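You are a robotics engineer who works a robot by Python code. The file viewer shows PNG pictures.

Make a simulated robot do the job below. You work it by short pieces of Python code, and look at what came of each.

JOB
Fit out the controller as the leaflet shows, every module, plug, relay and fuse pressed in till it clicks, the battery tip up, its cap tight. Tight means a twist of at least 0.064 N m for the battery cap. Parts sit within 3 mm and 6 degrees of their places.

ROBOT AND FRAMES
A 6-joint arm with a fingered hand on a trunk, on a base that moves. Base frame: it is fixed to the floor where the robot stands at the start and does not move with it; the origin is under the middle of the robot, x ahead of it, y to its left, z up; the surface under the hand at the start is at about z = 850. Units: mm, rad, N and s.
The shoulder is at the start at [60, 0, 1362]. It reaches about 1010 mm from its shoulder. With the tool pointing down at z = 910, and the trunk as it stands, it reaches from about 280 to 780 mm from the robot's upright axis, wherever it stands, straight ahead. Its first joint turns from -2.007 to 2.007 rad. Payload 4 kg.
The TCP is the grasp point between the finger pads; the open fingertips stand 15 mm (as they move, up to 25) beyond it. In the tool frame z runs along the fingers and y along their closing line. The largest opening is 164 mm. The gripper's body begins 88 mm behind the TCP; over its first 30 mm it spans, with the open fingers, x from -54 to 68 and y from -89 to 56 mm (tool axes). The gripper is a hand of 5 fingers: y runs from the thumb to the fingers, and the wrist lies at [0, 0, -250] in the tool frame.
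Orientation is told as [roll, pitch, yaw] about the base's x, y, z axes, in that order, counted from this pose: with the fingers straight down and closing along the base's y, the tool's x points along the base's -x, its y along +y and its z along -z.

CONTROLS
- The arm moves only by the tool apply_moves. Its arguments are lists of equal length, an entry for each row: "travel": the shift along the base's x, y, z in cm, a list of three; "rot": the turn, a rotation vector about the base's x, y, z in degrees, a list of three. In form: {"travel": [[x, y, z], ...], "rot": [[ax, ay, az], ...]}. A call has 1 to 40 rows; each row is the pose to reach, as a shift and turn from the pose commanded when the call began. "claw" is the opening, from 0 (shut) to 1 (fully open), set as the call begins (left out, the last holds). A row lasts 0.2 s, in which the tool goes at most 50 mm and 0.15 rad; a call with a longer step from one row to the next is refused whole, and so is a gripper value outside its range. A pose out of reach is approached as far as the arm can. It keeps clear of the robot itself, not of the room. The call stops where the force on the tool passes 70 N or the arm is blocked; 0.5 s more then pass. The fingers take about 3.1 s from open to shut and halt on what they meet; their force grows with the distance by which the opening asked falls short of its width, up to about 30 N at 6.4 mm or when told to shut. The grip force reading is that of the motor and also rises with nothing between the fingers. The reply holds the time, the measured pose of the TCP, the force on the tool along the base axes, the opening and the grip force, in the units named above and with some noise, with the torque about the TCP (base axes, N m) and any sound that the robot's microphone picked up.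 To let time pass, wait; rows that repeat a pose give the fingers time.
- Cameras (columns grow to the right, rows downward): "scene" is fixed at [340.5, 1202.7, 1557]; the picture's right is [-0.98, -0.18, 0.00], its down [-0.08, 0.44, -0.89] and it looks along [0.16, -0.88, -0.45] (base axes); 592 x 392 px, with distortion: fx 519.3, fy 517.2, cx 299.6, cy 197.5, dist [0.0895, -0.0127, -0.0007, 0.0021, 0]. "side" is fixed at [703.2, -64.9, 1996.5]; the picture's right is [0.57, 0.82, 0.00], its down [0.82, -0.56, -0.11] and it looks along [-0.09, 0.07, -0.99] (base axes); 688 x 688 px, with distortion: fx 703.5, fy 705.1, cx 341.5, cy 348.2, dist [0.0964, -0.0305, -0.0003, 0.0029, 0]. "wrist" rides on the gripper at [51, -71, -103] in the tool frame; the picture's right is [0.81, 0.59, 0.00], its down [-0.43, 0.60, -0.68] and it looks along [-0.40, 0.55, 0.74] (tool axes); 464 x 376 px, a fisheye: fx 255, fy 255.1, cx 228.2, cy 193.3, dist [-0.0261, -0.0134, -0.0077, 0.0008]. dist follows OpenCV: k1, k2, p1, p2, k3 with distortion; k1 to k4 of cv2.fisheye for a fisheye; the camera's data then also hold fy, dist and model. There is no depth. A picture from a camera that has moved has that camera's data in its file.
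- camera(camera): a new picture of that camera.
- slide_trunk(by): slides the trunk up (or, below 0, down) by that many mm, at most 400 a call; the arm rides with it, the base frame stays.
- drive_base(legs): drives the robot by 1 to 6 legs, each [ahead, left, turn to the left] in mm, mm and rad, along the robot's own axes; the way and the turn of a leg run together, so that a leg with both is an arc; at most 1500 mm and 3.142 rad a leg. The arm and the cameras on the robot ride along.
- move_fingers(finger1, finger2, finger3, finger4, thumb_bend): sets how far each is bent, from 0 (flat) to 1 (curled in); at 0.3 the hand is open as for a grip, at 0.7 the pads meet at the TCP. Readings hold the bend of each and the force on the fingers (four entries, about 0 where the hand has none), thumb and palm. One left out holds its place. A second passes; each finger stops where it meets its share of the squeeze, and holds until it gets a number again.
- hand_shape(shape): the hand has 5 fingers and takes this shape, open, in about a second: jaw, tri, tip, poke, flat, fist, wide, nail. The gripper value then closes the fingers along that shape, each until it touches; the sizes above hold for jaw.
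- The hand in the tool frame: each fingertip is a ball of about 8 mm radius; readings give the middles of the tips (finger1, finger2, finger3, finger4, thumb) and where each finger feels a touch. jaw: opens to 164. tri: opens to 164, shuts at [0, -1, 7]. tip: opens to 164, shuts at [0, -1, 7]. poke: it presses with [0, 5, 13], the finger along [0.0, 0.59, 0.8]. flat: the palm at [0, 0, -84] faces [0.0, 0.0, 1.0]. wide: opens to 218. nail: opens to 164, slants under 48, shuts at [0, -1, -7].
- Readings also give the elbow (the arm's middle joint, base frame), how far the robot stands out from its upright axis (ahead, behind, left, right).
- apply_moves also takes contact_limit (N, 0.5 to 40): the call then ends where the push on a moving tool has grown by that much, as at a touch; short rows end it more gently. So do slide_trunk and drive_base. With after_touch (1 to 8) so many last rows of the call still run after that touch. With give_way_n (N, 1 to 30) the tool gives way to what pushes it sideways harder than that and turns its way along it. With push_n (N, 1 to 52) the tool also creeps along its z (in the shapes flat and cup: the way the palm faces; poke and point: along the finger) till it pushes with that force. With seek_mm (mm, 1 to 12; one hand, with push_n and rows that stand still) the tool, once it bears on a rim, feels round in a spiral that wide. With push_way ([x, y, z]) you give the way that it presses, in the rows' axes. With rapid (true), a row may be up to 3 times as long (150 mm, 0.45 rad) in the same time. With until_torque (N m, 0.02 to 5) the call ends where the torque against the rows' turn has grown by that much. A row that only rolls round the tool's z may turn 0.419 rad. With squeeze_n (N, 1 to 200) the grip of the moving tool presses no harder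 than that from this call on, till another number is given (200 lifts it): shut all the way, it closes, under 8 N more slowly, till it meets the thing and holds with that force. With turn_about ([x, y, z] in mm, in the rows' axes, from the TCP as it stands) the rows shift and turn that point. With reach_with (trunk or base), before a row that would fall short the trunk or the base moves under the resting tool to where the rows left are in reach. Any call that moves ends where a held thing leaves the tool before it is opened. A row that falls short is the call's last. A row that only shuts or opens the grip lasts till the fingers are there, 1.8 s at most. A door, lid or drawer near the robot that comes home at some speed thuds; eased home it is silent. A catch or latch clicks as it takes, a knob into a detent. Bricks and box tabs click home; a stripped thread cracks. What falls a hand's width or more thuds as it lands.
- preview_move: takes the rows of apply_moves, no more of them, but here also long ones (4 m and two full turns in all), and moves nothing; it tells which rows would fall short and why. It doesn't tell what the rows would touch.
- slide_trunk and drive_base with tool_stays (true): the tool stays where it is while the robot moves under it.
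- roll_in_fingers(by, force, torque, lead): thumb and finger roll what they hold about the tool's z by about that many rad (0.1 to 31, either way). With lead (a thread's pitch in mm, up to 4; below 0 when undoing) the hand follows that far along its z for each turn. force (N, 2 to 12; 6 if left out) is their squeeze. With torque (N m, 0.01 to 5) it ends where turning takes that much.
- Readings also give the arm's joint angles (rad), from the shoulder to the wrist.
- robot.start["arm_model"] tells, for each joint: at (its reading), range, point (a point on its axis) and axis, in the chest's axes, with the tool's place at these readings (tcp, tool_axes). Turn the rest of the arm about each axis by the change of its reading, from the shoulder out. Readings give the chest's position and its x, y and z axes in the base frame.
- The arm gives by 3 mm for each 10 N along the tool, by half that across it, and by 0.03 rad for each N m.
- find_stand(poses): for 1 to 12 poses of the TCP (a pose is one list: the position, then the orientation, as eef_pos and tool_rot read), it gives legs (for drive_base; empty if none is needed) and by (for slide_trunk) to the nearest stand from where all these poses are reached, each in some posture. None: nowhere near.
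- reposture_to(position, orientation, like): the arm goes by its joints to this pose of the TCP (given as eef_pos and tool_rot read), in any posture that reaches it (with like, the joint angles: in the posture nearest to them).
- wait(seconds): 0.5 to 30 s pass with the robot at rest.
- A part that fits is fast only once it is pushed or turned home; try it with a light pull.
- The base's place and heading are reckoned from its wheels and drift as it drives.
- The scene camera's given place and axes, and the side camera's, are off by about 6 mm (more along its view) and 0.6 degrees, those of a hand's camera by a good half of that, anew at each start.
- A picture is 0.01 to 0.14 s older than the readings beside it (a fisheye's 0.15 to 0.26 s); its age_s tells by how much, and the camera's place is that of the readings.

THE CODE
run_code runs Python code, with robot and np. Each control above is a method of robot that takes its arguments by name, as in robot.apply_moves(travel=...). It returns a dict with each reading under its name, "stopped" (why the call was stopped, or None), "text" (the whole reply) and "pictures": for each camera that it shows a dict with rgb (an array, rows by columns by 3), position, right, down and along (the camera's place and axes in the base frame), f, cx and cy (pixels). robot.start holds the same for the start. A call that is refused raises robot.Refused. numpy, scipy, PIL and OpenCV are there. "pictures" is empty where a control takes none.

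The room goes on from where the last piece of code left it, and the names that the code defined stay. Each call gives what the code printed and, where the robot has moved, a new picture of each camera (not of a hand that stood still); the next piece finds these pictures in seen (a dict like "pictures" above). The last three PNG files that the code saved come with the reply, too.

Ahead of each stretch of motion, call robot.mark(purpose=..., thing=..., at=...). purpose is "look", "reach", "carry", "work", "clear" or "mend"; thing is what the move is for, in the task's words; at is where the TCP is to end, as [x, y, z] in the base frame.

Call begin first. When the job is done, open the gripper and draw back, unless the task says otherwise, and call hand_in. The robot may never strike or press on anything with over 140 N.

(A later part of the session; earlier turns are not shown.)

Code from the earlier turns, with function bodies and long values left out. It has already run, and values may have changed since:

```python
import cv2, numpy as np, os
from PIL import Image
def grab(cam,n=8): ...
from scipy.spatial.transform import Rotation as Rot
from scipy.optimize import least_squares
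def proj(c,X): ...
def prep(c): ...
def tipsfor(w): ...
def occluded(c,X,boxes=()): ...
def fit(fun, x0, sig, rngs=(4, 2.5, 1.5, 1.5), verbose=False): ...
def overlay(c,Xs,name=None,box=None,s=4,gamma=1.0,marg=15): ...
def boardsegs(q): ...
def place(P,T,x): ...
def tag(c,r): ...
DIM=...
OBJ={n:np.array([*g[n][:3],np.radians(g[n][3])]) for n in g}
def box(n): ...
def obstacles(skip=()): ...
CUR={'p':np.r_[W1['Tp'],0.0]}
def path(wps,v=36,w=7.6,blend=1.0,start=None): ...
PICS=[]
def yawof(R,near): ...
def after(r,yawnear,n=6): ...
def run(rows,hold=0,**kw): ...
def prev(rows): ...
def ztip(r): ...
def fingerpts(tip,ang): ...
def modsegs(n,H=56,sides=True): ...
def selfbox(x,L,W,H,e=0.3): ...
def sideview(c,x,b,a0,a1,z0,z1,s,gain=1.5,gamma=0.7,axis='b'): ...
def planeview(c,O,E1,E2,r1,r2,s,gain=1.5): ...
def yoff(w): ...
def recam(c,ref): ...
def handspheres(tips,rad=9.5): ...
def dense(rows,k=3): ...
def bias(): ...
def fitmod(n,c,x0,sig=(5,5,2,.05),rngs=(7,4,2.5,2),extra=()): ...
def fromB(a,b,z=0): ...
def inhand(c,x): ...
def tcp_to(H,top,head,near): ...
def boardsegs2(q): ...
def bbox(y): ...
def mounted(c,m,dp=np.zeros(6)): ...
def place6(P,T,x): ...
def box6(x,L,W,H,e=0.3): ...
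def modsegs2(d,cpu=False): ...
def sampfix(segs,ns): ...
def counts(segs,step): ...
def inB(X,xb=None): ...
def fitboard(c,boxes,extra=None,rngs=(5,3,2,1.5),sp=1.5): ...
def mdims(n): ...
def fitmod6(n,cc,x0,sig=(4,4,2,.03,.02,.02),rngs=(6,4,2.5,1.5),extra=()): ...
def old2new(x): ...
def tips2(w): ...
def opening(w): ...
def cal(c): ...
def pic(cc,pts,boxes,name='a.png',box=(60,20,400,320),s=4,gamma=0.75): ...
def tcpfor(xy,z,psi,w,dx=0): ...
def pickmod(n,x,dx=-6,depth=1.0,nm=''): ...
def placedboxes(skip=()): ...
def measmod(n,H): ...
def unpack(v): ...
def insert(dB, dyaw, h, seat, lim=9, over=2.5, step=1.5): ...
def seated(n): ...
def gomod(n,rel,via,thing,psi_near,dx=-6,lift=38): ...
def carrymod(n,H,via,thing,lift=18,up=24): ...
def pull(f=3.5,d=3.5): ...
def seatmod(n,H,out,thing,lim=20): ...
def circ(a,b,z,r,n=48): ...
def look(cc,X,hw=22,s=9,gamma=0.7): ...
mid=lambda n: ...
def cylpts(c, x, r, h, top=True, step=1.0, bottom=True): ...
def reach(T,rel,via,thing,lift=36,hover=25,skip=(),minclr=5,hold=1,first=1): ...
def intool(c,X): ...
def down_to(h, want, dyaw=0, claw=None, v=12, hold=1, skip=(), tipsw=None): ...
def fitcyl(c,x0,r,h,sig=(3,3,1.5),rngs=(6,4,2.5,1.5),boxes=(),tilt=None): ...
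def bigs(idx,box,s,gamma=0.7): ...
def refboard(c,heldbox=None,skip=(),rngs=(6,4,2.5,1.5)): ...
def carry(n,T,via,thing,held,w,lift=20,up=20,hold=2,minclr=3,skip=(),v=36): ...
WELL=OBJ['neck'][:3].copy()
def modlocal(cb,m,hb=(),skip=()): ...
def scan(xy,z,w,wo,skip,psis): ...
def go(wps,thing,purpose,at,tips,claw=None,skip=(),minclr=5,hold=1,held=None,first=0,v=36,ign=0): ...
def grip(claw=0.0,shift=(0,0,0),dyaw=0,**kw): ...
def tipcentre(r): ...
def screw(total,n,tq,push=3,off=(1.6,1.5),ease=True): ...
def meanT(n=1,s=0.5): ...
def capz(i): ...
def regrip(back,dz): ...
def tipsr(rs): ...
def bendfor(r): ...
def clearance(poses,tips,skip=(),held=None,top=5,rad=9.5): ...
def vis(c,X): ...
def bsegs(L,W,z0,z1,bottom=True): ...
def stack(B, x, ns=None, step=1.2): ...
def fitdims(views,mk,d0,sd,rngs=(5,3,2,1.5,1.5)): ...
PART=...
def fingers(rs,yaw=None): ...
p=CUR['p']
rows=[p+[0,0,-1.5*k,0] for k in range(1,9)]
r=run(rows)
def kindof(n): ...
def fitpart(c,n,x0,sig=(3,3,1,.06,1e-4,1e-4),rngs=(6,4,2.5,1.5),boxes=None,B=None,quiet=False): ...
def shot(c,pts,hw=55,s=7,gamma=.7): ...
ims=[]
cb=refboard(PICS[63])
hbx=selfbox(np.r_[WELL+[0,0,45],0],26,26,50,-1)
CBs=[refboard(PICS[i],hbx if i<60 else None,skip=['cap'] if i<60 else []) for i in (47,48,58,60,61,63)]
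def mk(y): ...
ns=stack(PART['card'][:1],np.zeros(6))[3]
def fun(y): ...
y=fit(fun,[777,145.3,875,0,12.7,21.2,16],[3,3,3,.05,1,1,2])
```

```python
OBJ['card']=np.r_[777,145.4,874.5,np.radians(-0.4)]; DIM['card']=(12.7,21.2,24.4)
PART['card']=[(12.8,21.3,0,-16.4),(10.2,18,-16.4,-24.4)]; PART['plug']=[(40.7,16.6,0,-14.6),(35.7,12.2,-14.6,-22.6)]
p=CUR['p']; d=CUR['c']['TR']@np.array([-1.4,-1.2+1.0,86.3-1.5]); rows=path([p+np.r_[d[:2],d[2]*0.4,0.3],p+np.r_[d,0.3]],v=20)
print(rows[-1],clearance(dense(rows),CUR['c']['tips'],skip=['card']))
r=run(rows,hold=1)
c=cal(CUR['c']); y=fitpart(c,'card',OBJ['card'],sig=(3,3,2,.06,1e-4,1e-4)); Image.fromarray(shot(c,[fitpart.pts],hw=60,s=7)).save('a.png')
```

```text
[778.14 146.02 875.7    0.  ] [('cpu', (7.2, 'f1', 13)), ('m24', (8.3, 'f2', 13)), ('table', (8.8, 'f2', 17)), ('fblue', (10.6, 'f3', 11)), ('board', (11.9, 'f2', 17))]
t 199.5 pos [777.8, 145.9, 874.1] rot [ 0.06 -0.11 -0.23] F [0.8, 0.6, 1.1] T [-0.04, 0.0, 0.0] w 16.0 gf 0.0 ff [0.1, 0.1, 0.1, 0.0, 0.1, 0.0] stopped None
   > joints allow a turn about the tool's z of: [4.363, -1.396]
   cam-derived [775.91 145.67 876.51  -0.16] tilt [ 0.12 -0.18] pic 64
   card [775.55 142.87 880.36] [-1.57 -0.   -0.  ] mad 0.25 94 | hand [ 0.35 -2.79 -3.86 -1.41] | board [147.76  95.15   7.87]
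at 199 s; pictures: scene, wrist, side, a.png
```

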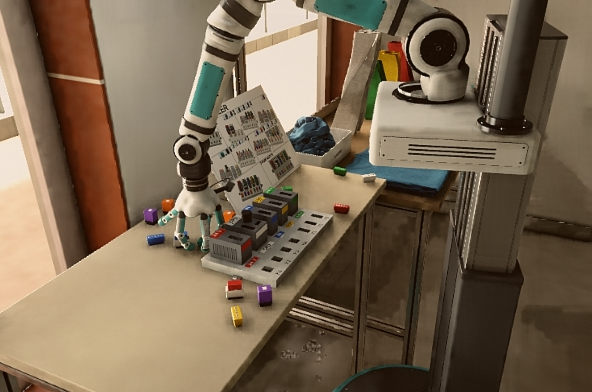

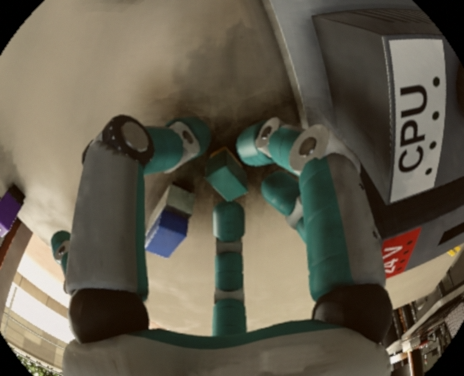

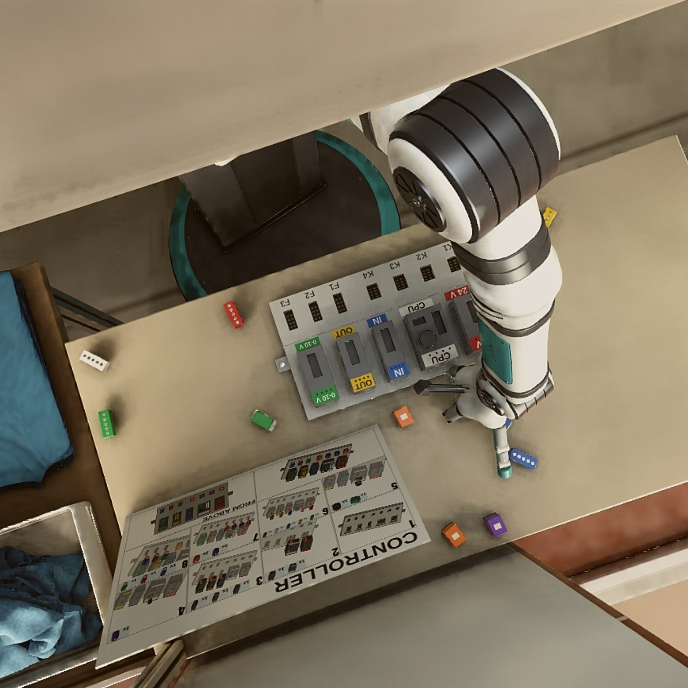

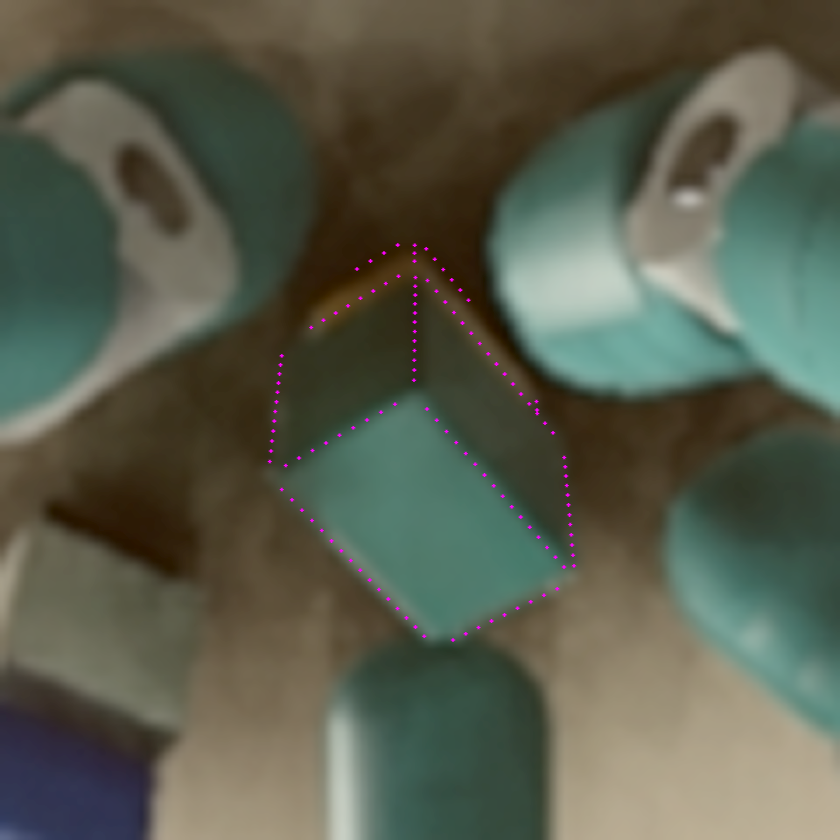

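```python
cb=refboard(CUR['c']); print(cb['Tp'])
y=fitpart(cb,'card',OBJ['card'],sig=(3,3,.3,.06,1e-4,1e-4))
y=fitpart(cb,'card',OBJ['card'],sig=(1,1,3,.06,1e-4,1e-4))
Image.fromarray(overlay(cb,[refboard.pts,fitpart.pts],None,box=(180,0,464,300),s=4,gamma=.7)).save('a.png')
```

```text
board fit: cam shift [ 0.03  0.17 -1.79] [ 0.1   0.07 -0.12] n 225 mad 0.15
[775.95 145.84 874.71]
   card [777.35 145.59 874.86] [-0.1  0.  -0. ] mad 0.19 102 | hand [-1.41 -0.24 -0.15  0.17] | board [148.79  98.25   2.37]
   card [776.   143.62 877.77] [-1.52  0.   -0.  ] mad 0.26 94 | hand [-0.07 -2.21 -3.06 -1.25] | board [148.    95.98   5.28]
at 199 s; pictures: a.png
```

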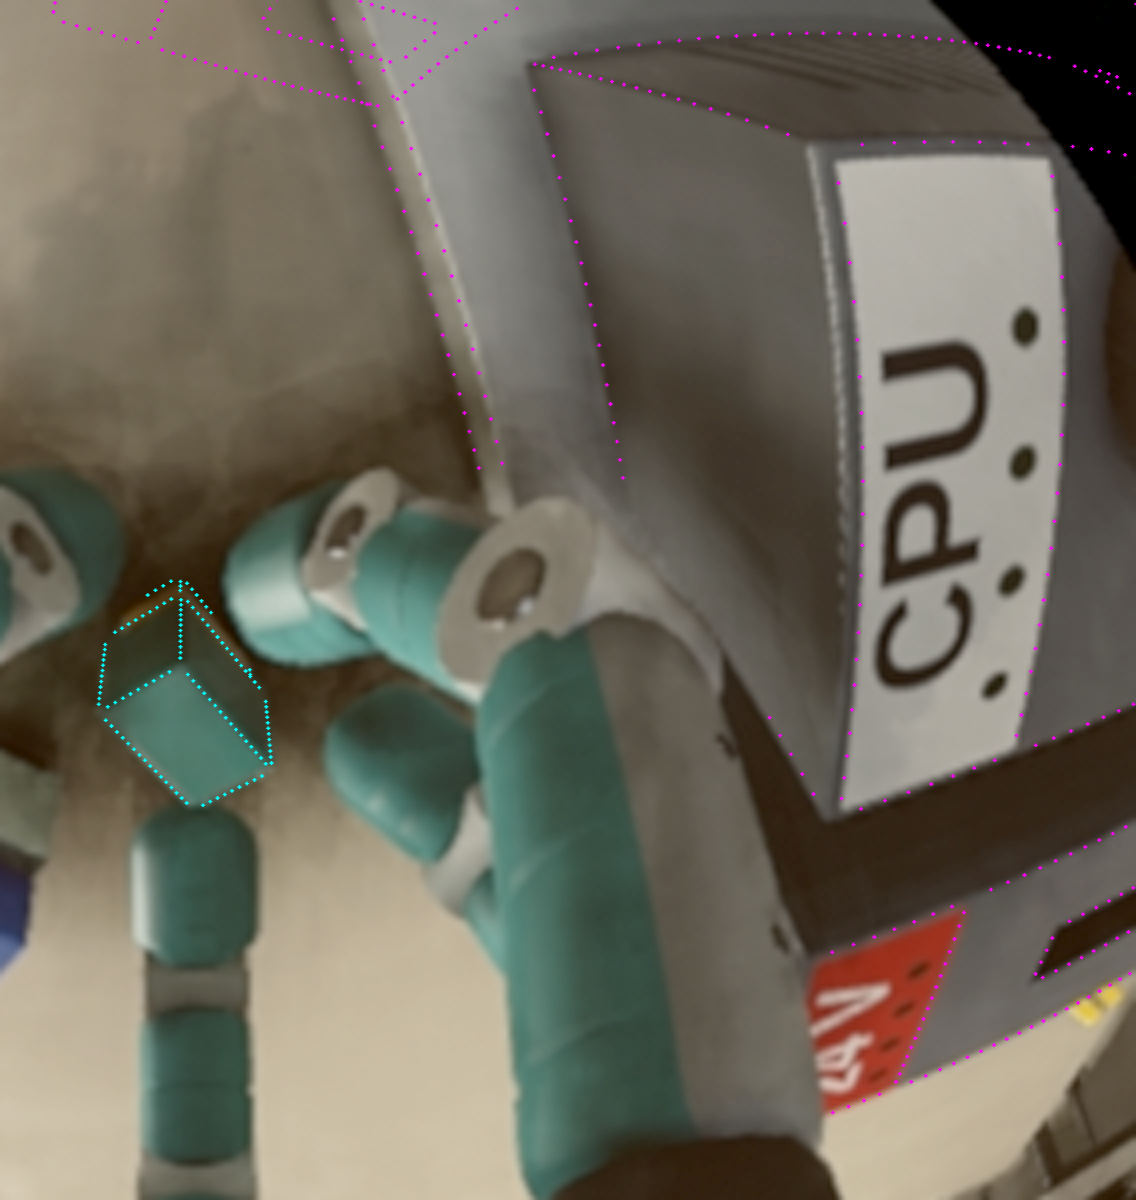

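```python
p=CUR['p']; t=p+np.r_[CUR['c']['TR']@np.array([-1.2,0.5,-1.6]),0]; r=run([t])
r=fingers([None,10,10,None,10])
c=cal(CUR['c']); cb=refboard(CUR['c']); y=fitpart(cb,'card',OBJ['card'],sig=(3,3,.3,.1,.03,.03)); Image.fromarray(shot(cb,[fitpart.pts],hw=60,s=7)).save('a.png')
```

```text
t 200.0 pos [778.3, 146.7, 875.2] rot [ 0.06 -0.11 -0.23] F [-0.2, 0.0, -0.2] T [0.0, -0.03, 0.02] w 16.0 gf 0.0 ff [0.0, 0.0, 0.0, 0.1, 0.0, 0.0] stopped None
   > joints allow a turn about the tool's z of: [4.363, -1.396]
   cam-derived [777.55 146.02 877.26  -0.19] tilt [ 0.05 -0.12] pic 65
t 201.4 pos [778.6, 146.9, 875.6] rot [ 0.06 -0.11 -0.23] F [-0.6, 0.3, 0.4] T [0.03, 0.0, 0.0] w 9.0 gf 4.3 ff [0.0, 2.9, 3.6, 0.0, 1.4, 0.1] stopped None
   > mean force: [-0.03, 0.02, 1.54]
   > touch: [-, [8.4, 14.5, 11.9], [-6.5, 11.9, 10.1], -, [-0.5, 4.9, 3.8]]
   cam-derived [777.79 146.26 877.57  -0.18] tilt [ 0.07 -0.1 ] pic 66
   tips [[21.4, -7.0, 6.7], [14.8, 14.1, 12.0], [-12.5, 11.8, 10.5], [-117.0, -37.3, -15.9], [0.5, 0.6, -1.3]] [0.63, 0.62, 0.64, 0.0, 0.73]
   board fit: cam shift [ 0.05 -0.   -0.04] [ 0.12 -0.03 -0.09] n 218 mad 0.14
   card [773.   144.85 874.48] [ 4.14 -0.21 -0.07] mad 0.17 8 | hand [ 4.85 -1.44  3.03  4.4 ] | board [144.78  96.4    1.99]
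at 201 s; pictures: scene, wrist, side, a.png
```

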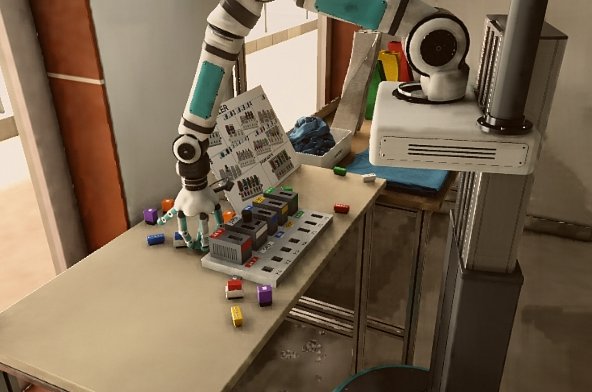

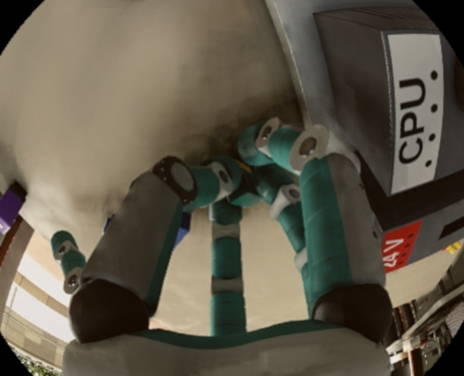

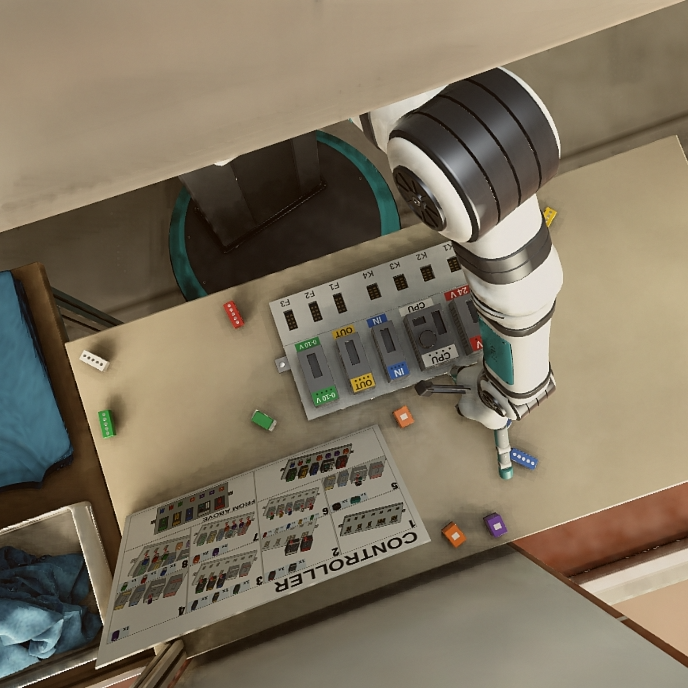

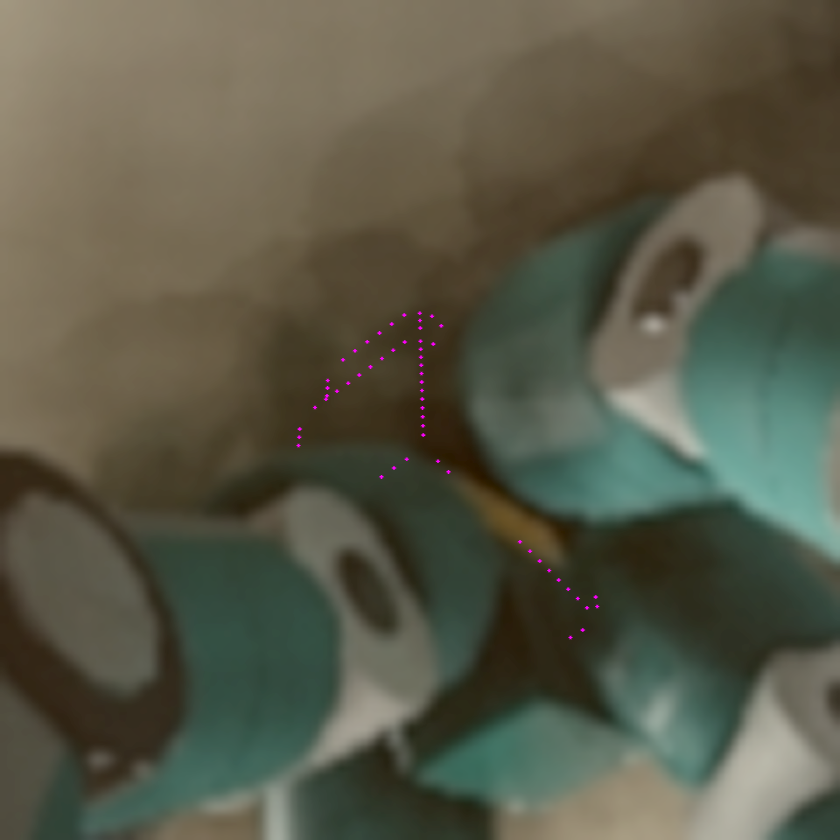

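```python
w=grab('wrist',12); s=grab('scene',12)
a=(255*(cv2.resize(w['rgb'][120:260,170:310],None,fx=6,fy=6,interpolation=cv2.INTER_CUBIC)/255.)**0.55).astype(np.uint8)
b=(255*(cv2.resize(s['rgb'][205:275,160:230],None,fx=12,fy=12,interpolation=cv2.INTER_CUBIC)/255.)**0.7).astype(np.uint8)
Image.fromarray(np.hstack([a,b])).save('a.png')
```

```text
at 201 s; pictures: a.png
```

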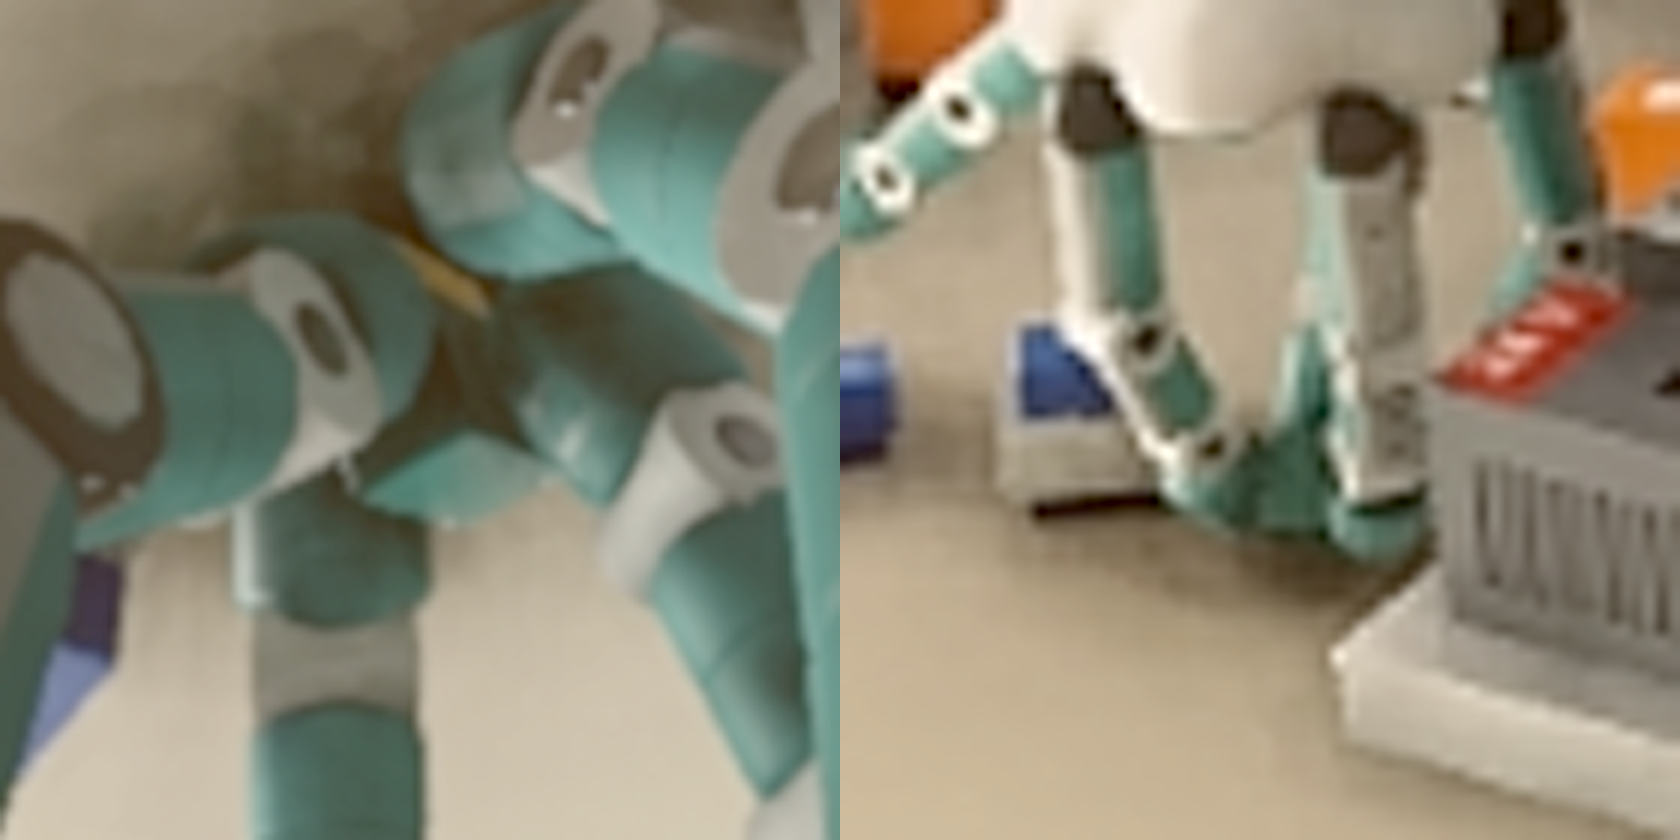

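```python
c=cal(CUR['c']); 
uv=np.array([[470,430],[355,495],[560,480],[455,525]])/6+[170,120]-0.42
Pl=np.array([[6.4,-10.6,0],[-6.4,-10.6,0],[6.4,10.6,0],[-6.4,10.6,0]])  # in tool-like axes, z down
def toW(Pt): return Pt@c['TR'].T+c['Tp']
def sdf(pt,y):
    R=Rot.from_rotvec(y[3:]).as_matrix(); q=np.abs((pt-y[:3])@R-[0,0,8.2])-[6.2,10.4,8]; return np.linalg.norm(np.clip(q,0,None))+min(q.max(),0)
def f(y):
    R=Rot.from_rotvec(y[3:]).as_matrix(); e=(proj(c,toW(Pl@R.T+y[:3]))-uv).ravel()/0.8
    return np.r_[e,[(sdf(c['tips'][k],y)-7)/1.0 for k in (1,2,4)]]
for a0 in (0.3,0.7,-0.3):
    s=least_squares(f,[0,15,0,a0,0,0]); y=s.x; R=Rot.from_rotvec(y[3:]).as_matrix(); print(y[:3],np.degrees(y[3:]),s.cost)
    foot=np.array([[sx*5.1,sy*9,24.2] for sx in(-1,1) for sy in(-1,1)])@R.T+y[:3]; print('  foot corners',foot.round(1).tolist(),' table at tool z',877.5-850.1, 'com',np.array([0,0,11.5])@R.T+y[:3])
s=least_squares(f,[0,15,0,0.5,0,0]); y=s.x; R=Rot.from_rotvec(y[3:]).as_matrix()
S=bsegs(12.8,21.3,0,-16.4)+bsegs(10.2,18,-16.4,-24.4); P,_=sampfix(S,counts(S,1.2)); P[:,2]*=-1
Image.fromarray(overlay(c,[toW(P@R.T+y[:3])],None,box=(180,130,300,250),s=8,gamma=.55)).save('a.png')
```

```text
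[-0.03 17.79  2.23] [28.44  1.41  1.16] 2.4504462477101785
  foot corners [[-4.3, -1.8, 19.3], [-4.6, 14.1, 27.9], [5.9, -1.5, 19.1], [5.6, 14.3, 27.7]]  table at tool z 27.399999999999977 com [ 0.3  12.32 12.34]
[-0.03 17.79  2.23] [28.44  1.41  1.16] 2.4504462477129985
  foot corners [[-4.3, -1.8, 19.3], [-4.6, 14.1, 27.9], [5.9, -1.5, 19.1], [5.6, 14.3, 27.7]]  table at tool z 27.399999999999977 com [ 0.3  12.32 12.34]
[-0.03 17.79  2.23] [28.44  1.41  1.16] 2.4504462477142606
  foot corners [[-4.3, -1.8, 19.3], [-4.6, 14.1, 27.9], [5.9, -1.5, 19.1], [5.6, 14.3, 27.7]]  table at tool z 27.399999999999977 com [ 0.3  12.32 12.34]
at 201 s; pictures: a.png
```

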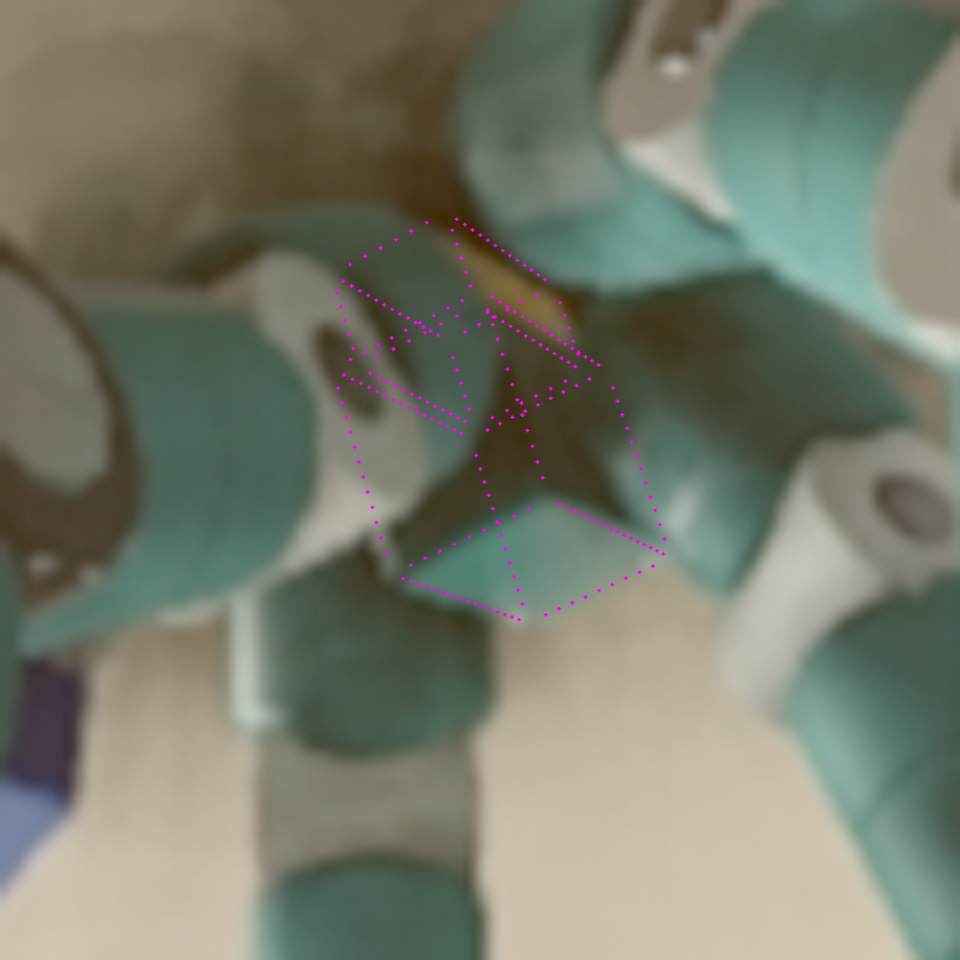

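```python
robot.mark(purpose='mend',thing='card',at=[778.0,139.0,875.0])
r=fingers([None,None,None,None,33])
def zoom(c=None,box=(170,110,310,250),s=6,g=.55):
    c=c or CUR['c']; return (255*(cv2.resize(c['rgb'][box[1]:box[3],box[0]:box[2]],None,fx=s,fy=s,interpolation=cv2.INTER_CUBIC)/255.)**g).astype(np.uint8)
Image.fromarray(zoom()).save('a.png')
```

```text
t 202.4 pos [778.5, 146.7, 875.5] rot [ 0.06 -0.11 -0.23] F [0.1, 0.3, 0.2] T [0.0, -0.01, 0.05] w 9.8 gf 0.8 ff [0.0, 0.6, 0.7, 0.0, 0.0, 0.0] stopped None
   > mean force: [-0.27, 0.14, 0.88]
   > touch: [-, [8.0, 13.7, 11.7], [-6.2, 12.5, 11.5], -, -]
   cam-derived [777.73 146.04 877.48  -0.18] tilt [ 0.06 -0.12] pic 67
   tips [[21.4, -7.0, 6.7], [15.8, 14.3, 12.3], [-13.0, 13.6, 11.2], [-117.0, -37.3, -15.9], [-0.5, -19.2, 0.8]] [0.63, 0.61, 0.63, 0.0, 0.62]
at 202 s; pictures: scene, wrist, side, a.png
```

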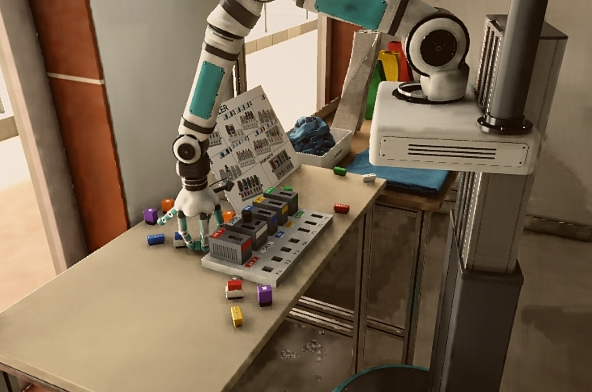

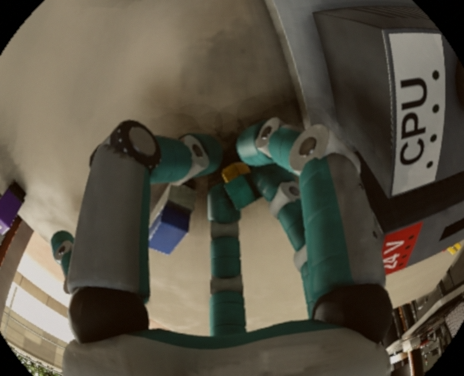

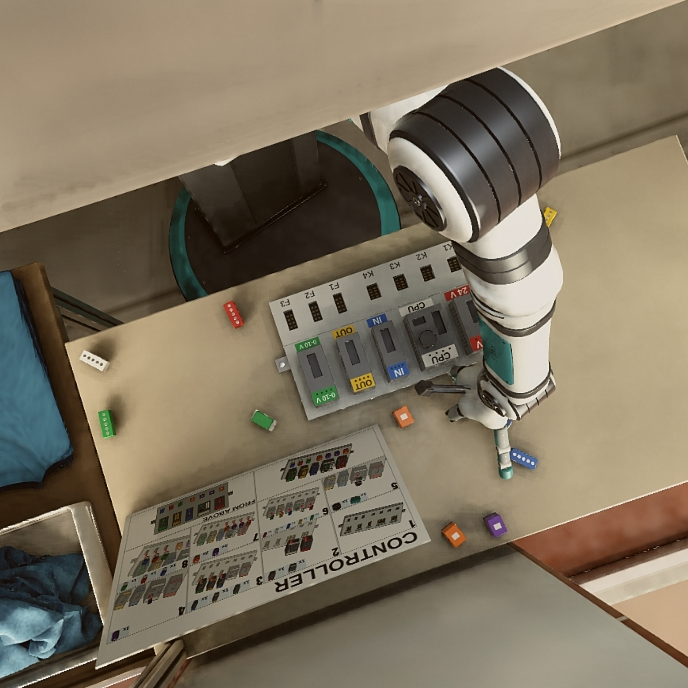

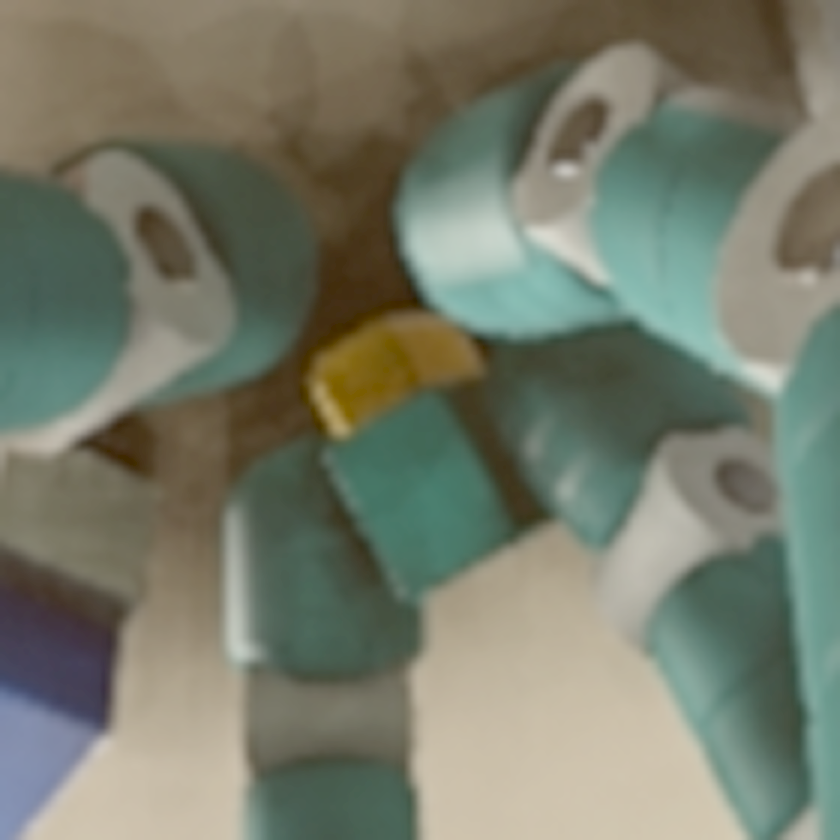

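```python
c=cal(CUR['c'])
uv=np.array([[325,445],[435,392],[405,600],[520,535],[308,378],[388,318]])/6+[170,110]-0.42
Pl=np.array([[-6.3,-10.6,16.2],[6.3,-10.6,16.2],[-6.3,-10.6,0],[6.3,-10.6,0],[-5,-9,24.2],[5,-9,24.2]])
def f(y):
    R=Rot.from_rotvec(y[3:]).as_matrix(); e=(proj(c,toW(Pl@R.T+y[:3]))-uv).ravel()/0.8
    return np.r_[e,[(sdf(c['tips'][k],y)-7.8)/1.0 for k in (1,2)]]
s=least_squares(f,[0,18,5,0.9,0,0]); y=s.x; R=Rot.from_rotvec(y[3:]).as_matrix(); print(y[:3],np.degrees(y[3:]),s.cost)
print(' foot',(np.array([[0,sy*9,24.2] for sy in(-1,1)])@R.T+y[:3]).round(1).tolist(),'body low',(np.array([[0,10.5,z] for z in(0,16.2)])@R.T+y[:3]).round(1).tolist(),'com',np.array([0,0,11.5])@R.T+y[:3])
print(' pinch in card frame',[(np.array(t)-y[:3])@R for t in ([8,13.7,11.7],[-6.2,12.5,11.5])])
S=bsegs(12.8,21.3,0,-16.4)+bsegs(10.2,18,-16.4,-24.4); P,_=sampfix(S,counts(S,1.2)); P[:,2]*=-1
sg=grab('scene',12); b=(255*(cv2.resize(sg['rgb'][215:275,170:230],None,fx=14,fy=14,interpolation=cv2.INTER_CUBIC)/255.)**0.7).astype(np.uint8)
Image.fromarray(np.hstack([overlay(c,[toW(P@R.T+y[:3])],None,box=(180,130,300,250),s=7,gamma=.55),b])).save('a.png')
```

```text
[ 1.6  22.23  2.76] [44.85 -2.54 -2.68] 4.390566452802257
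 foot [[-0.0, -1.2, 13.5], [0.4, 11.6, 26.3]] body low [[1.9, 29.7, 10.2], [0.9, 18.3, 21.6]] com [ 0.94 14.14 10.91]
 pinch in card frame [array([ 7.09,  0.43, 11.97]), array([-7.02, -0.92, 13.48])]
at 202 s; pictures: a.png
```

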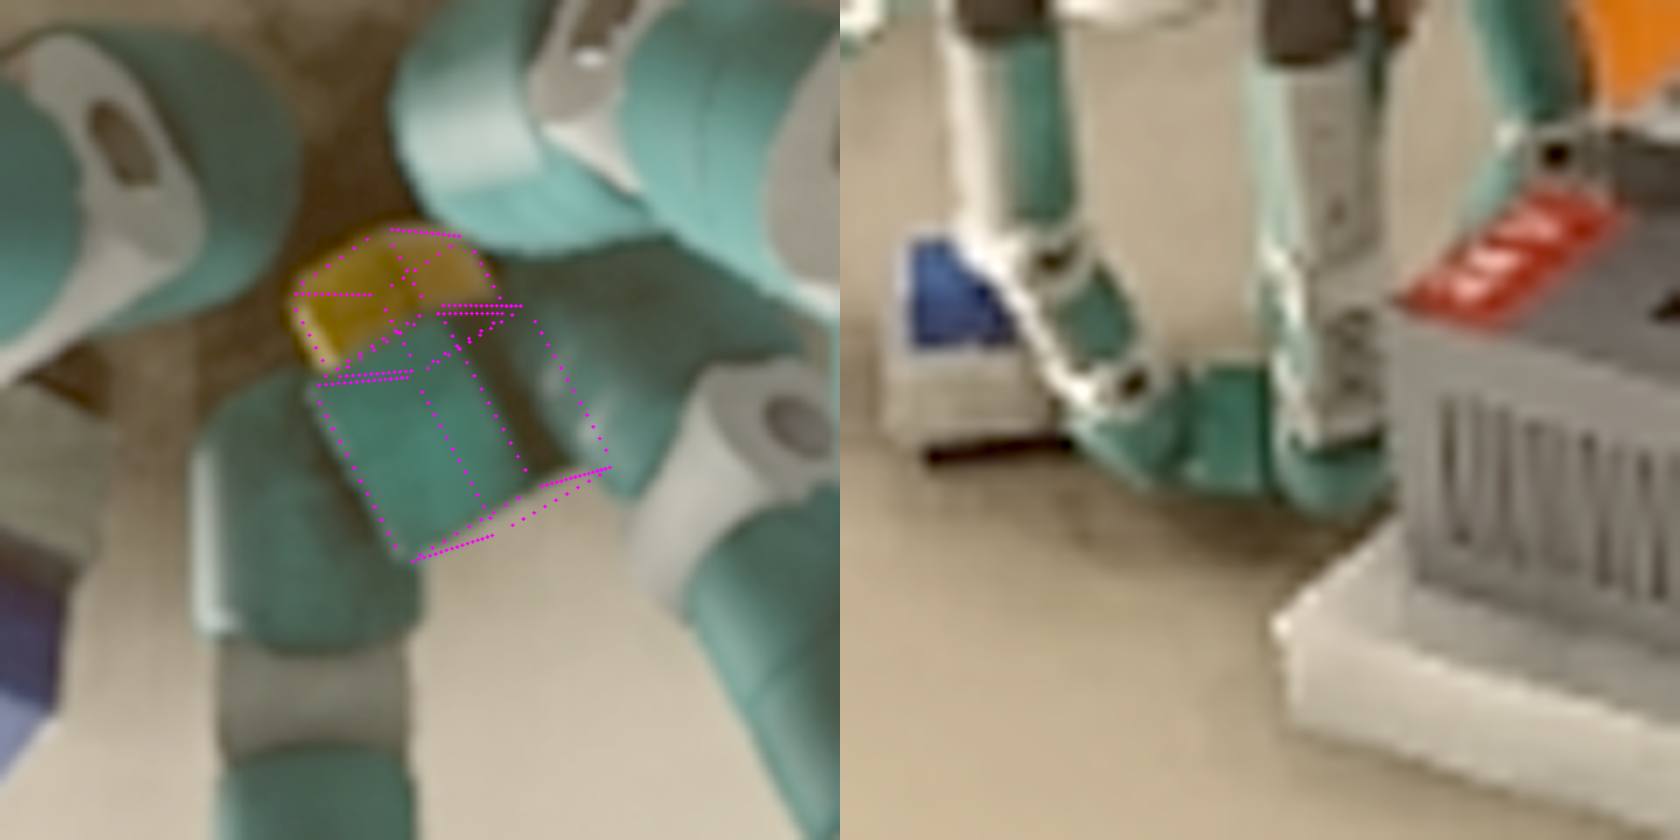

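```python
p=CUR['p']; R0=CUR['c']['TR']
rows=[p+np.r_[R0@np.array([0,-dy,dz]),0] for dy,dz in [(0.5,0.4),(1.5,0.6),(2.7,0.7),(3.9,0.9),(5.1,1.1),(6.3,1.4)]]
r=run(rows,hold=1,squeeze_n=8); print(r['fingertips'],r['bend'])
Image.fromarray(zoom()).save('a.png')
```

```text
t 203.9 pos [779.7, 140.4, 876.1] rot [ 0.06 -0.11 -0.23] F [-0.1, 0.4, 0.2] T [0.01, -0.01, 0.01] w 9.8 gf 0.6 ff [0.0, 0.8, 0.6, 0.0, 0.0, 0.0] stopped None
   > touch: [-, [8.0, 14.1, 12.2], [-6.0, 13.5, 11.4], -, -]
   > joints allow a turn about the tool's z of: [4.538, -1.396]
   cam-derived [778.5  140.35 876.92  -0.28] tilt [ 0.11 -0.08] pic 68
[[21.4, -7.0, 6.7], [15.8, 14.3, 12.3], [-13.0, 13.6, 11.2], [-119.7, -38.9, -19.1], [-0.5, -19.2, 0.8]] [0.63, 0.61, 0.63, 0.0, 0.62]
at 204 s; pictures: scene, wrist, side, a.png
```

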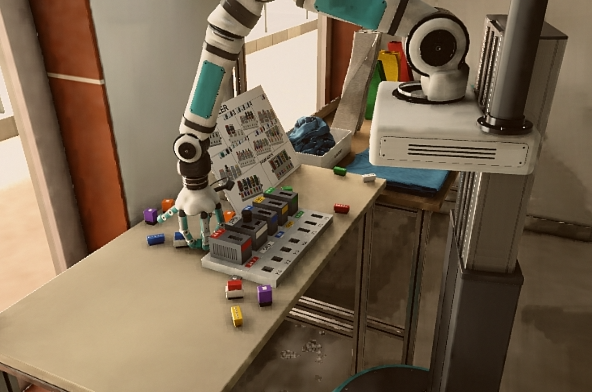

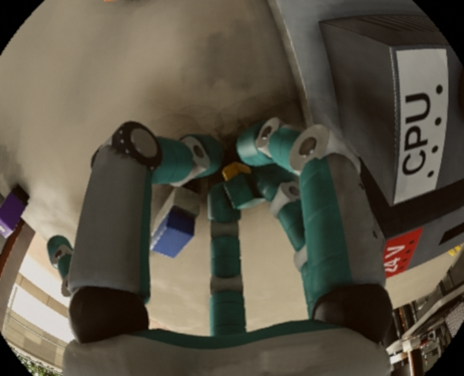

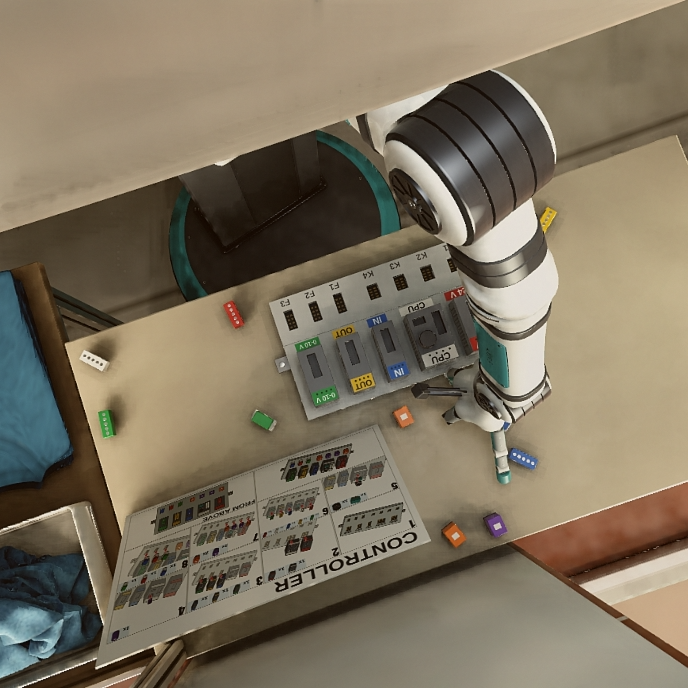

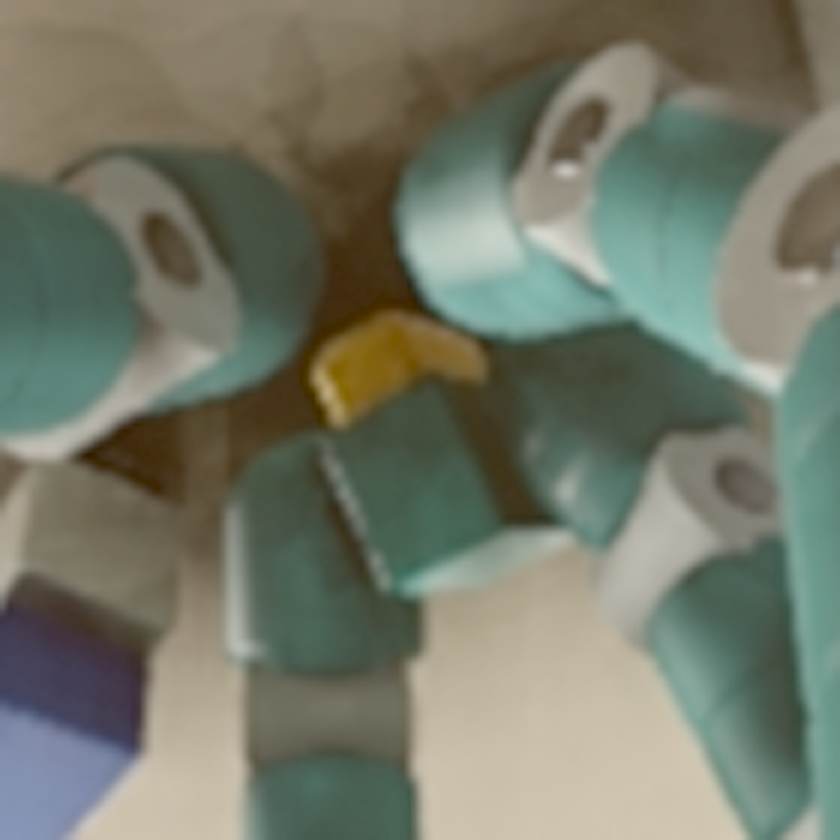

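```python
def cardpose(uv,Pl,x0,pin=(1,2)):
    global c; c=cal(CUR['c']); uv=np.array(uv)/6+[170,110]-0.42; Pl=np.array(Pl,float)
    def f(y):
        R=Rot.from_rotvec(y[3:]).as_matrix(); e=(proj(c,toW(Pl@R.T+y[:3]))-uv).ravel()/0.8
        return np.r_[e,[(sdf(c['tips'][k],y)-7.8)/1.0 for k in pin]]
    s=least_squares(f,x0); y=s.x; R=Rot.from_rotvec(y[3:]).as_matrix(); print(y[:3],np.degrees(y[3:]),s.cost)
    print(' foot',(np.array([[0,sy*9,24.2] for sy in(-1,1)])@R.T+y[:3]).round(1).tolist(),'com',np.array([0,0,11.5])@R.T+y[:3]); return y
y=cardpose([[318,440],[435,378],[388,590],[505,528],[578,535],[310,372],[392,312]],[[-6.3,-10.6,16.2],[6.3,-10.6,16.2],[-6.3,-10.6,0],[6.3,-10.6,0],[6.3,10.6,0],[-5,-9,24.2],[5,-9,24.2]],[0,20,3,.7,0,0])
p=CUR['p']; R0=CUR['c']['TR']
rows=[p+np.r_[R0@np.array([0,-dy,dz]),0] for dy,dz in [(0.6,0.5),(1.7,1.0),(2.9,1.5),(4.1,2.0),(5.3,2.5),(6.5,3.0),(7.5,3.5)]]
r=run(rows,hold=1); print(r['fingertips'],r['bend'])
Image.fromarray(zoom()).save('a.png')
```

```text
[ 1.08 20.95  1.29] [37.86 -2.54 -0.57] 4.404541252140528
 foot [[0.1, -1.0, 14.9], [-0.0, 13.2, 25.9]] com [ 0.58 13.9  10.36]
t 205.7 pos [779.7, 133.6, 871.0] rot [ 0.06 -0.11 -0.23] F [-0.4, -0.3, -0.3] T [0.01, 0.01, -0.03] w 9.8 gf 0.6 ff [0.1, 0.6, 0.5, 0.0, 0.0, 0.1] stopped None
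   > touch: [-, [8.6, 14.3, 11.9], [-6.2, 12.4, 11.6], -, -]
   > joints allow a turn about the tool's z of: [4.538, -1.396]
   cam-derived [779.43 132.96 873.09  -0.18] tilt [ 0.07 -0.12] pic 69
[[21.4, -7.0, 6.7], [15.8, 14.3, 12.3], [-13.0, 13.6, 11.2], [-119.7, -38.9, -19.1], [-0.5, -19.2, 0.8]] [0.63, 0.61, 0.63, 0.0, 0.62]
at 206 s; pictures: scene, wrist, side, a.png
```

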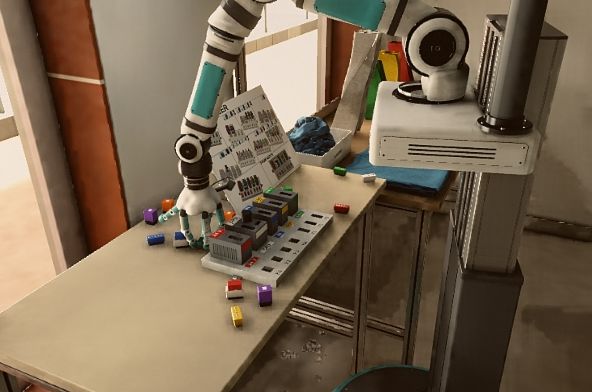

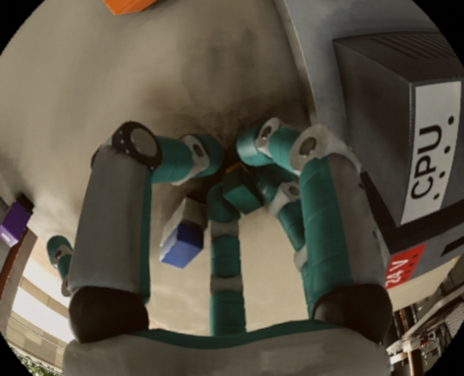

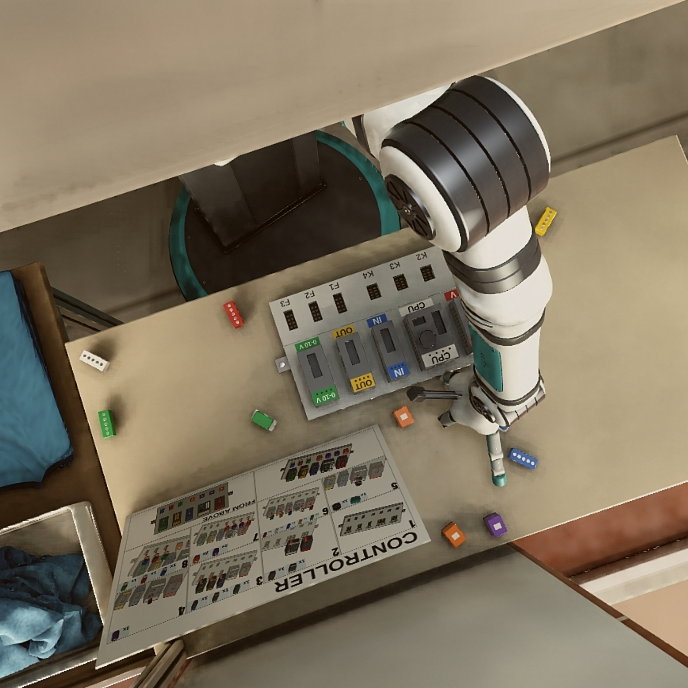

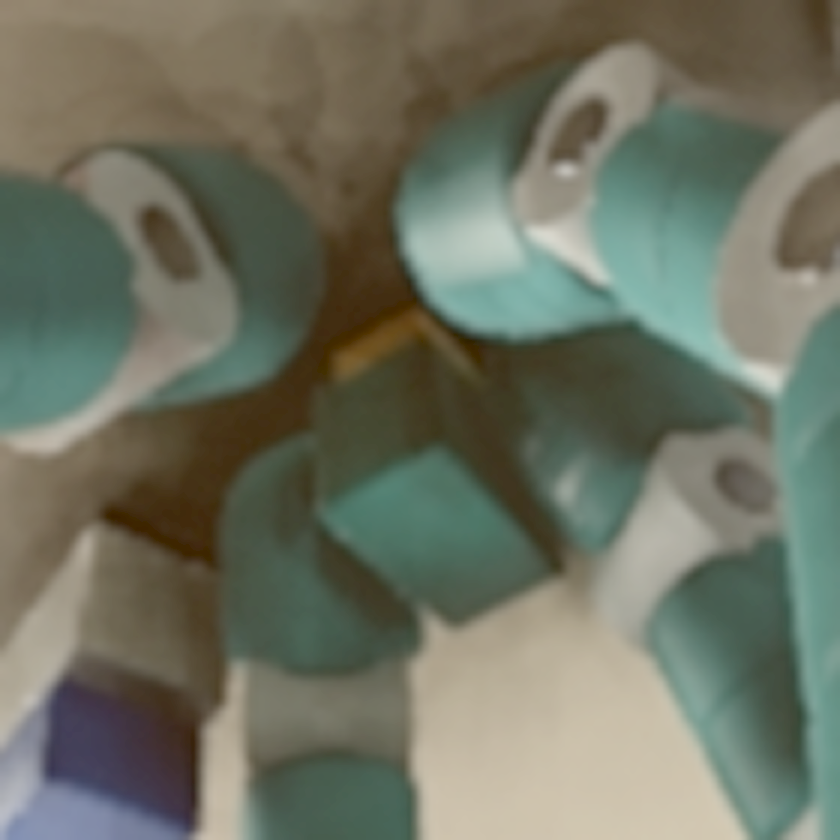

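```python
y=cardpose([[440,443],[320,512],[560,570],[455,625],[315,392],[425,335]],[[6.3,-10.6,0],[-6.3,-10.6,0],[6.3,10.6,0],[-6.3,10.6,0],[-6.3,-10.6,16.2],[6.3,-10.6,16.2]],[0,13,-1,0.1,0,0])
cb=refboard(CUR['c']); print(cb['Tp'])
```

```text
[ 1.01 12.91 -2.24] [ 3.55 -0.58 -0.87] 2.3178746003218675
 foot [[0.6, 2.4, 21.4], [0.9, 20.4, 22.5]] com [ 0.89 12.2   9.24]
   board fit: cam shift [-1.54  0.21 -0.99] [ 0.1   0.09 -0.17] n 241 mad 0.15
[777.89 133.16 872.1 ]
at 206 s; pictures: none, as the robot has not moved
```

```python
r=fingers([None,30,30,None,38])
Image.fromarray(zoom()).save('a.png')
```

```text
t 207.0 pos [779.4, 133.6, 870.8] rot [ 0.06 -0.11 -0.23] F [-0.2, -0.2, 0.6] T [0.01, 0.01, 0.0] w 23.3 gf 0.1 ff [0.0, 0.0, 0.0, 0.1, 0.1, 0.0] stopped None
   > mean force: [0.05, -0.05, -0.01]
   cam-derived [779.11 133.03 872.86  -0.18] tilt [ 0.05 -0.11] pic 70
   tips [[21.4, -7.0, 6.7], [19.4, 21.0, 11.3], [-17.0, 19.3, 11.1], [-112.6, -36.3, -10.8], [0.1, -37.6, 7.0]] [0.63, 0.58, 0.6, 0.0, 0.55]
at 207 s; pictures: scene, wrist, side, a.png
```

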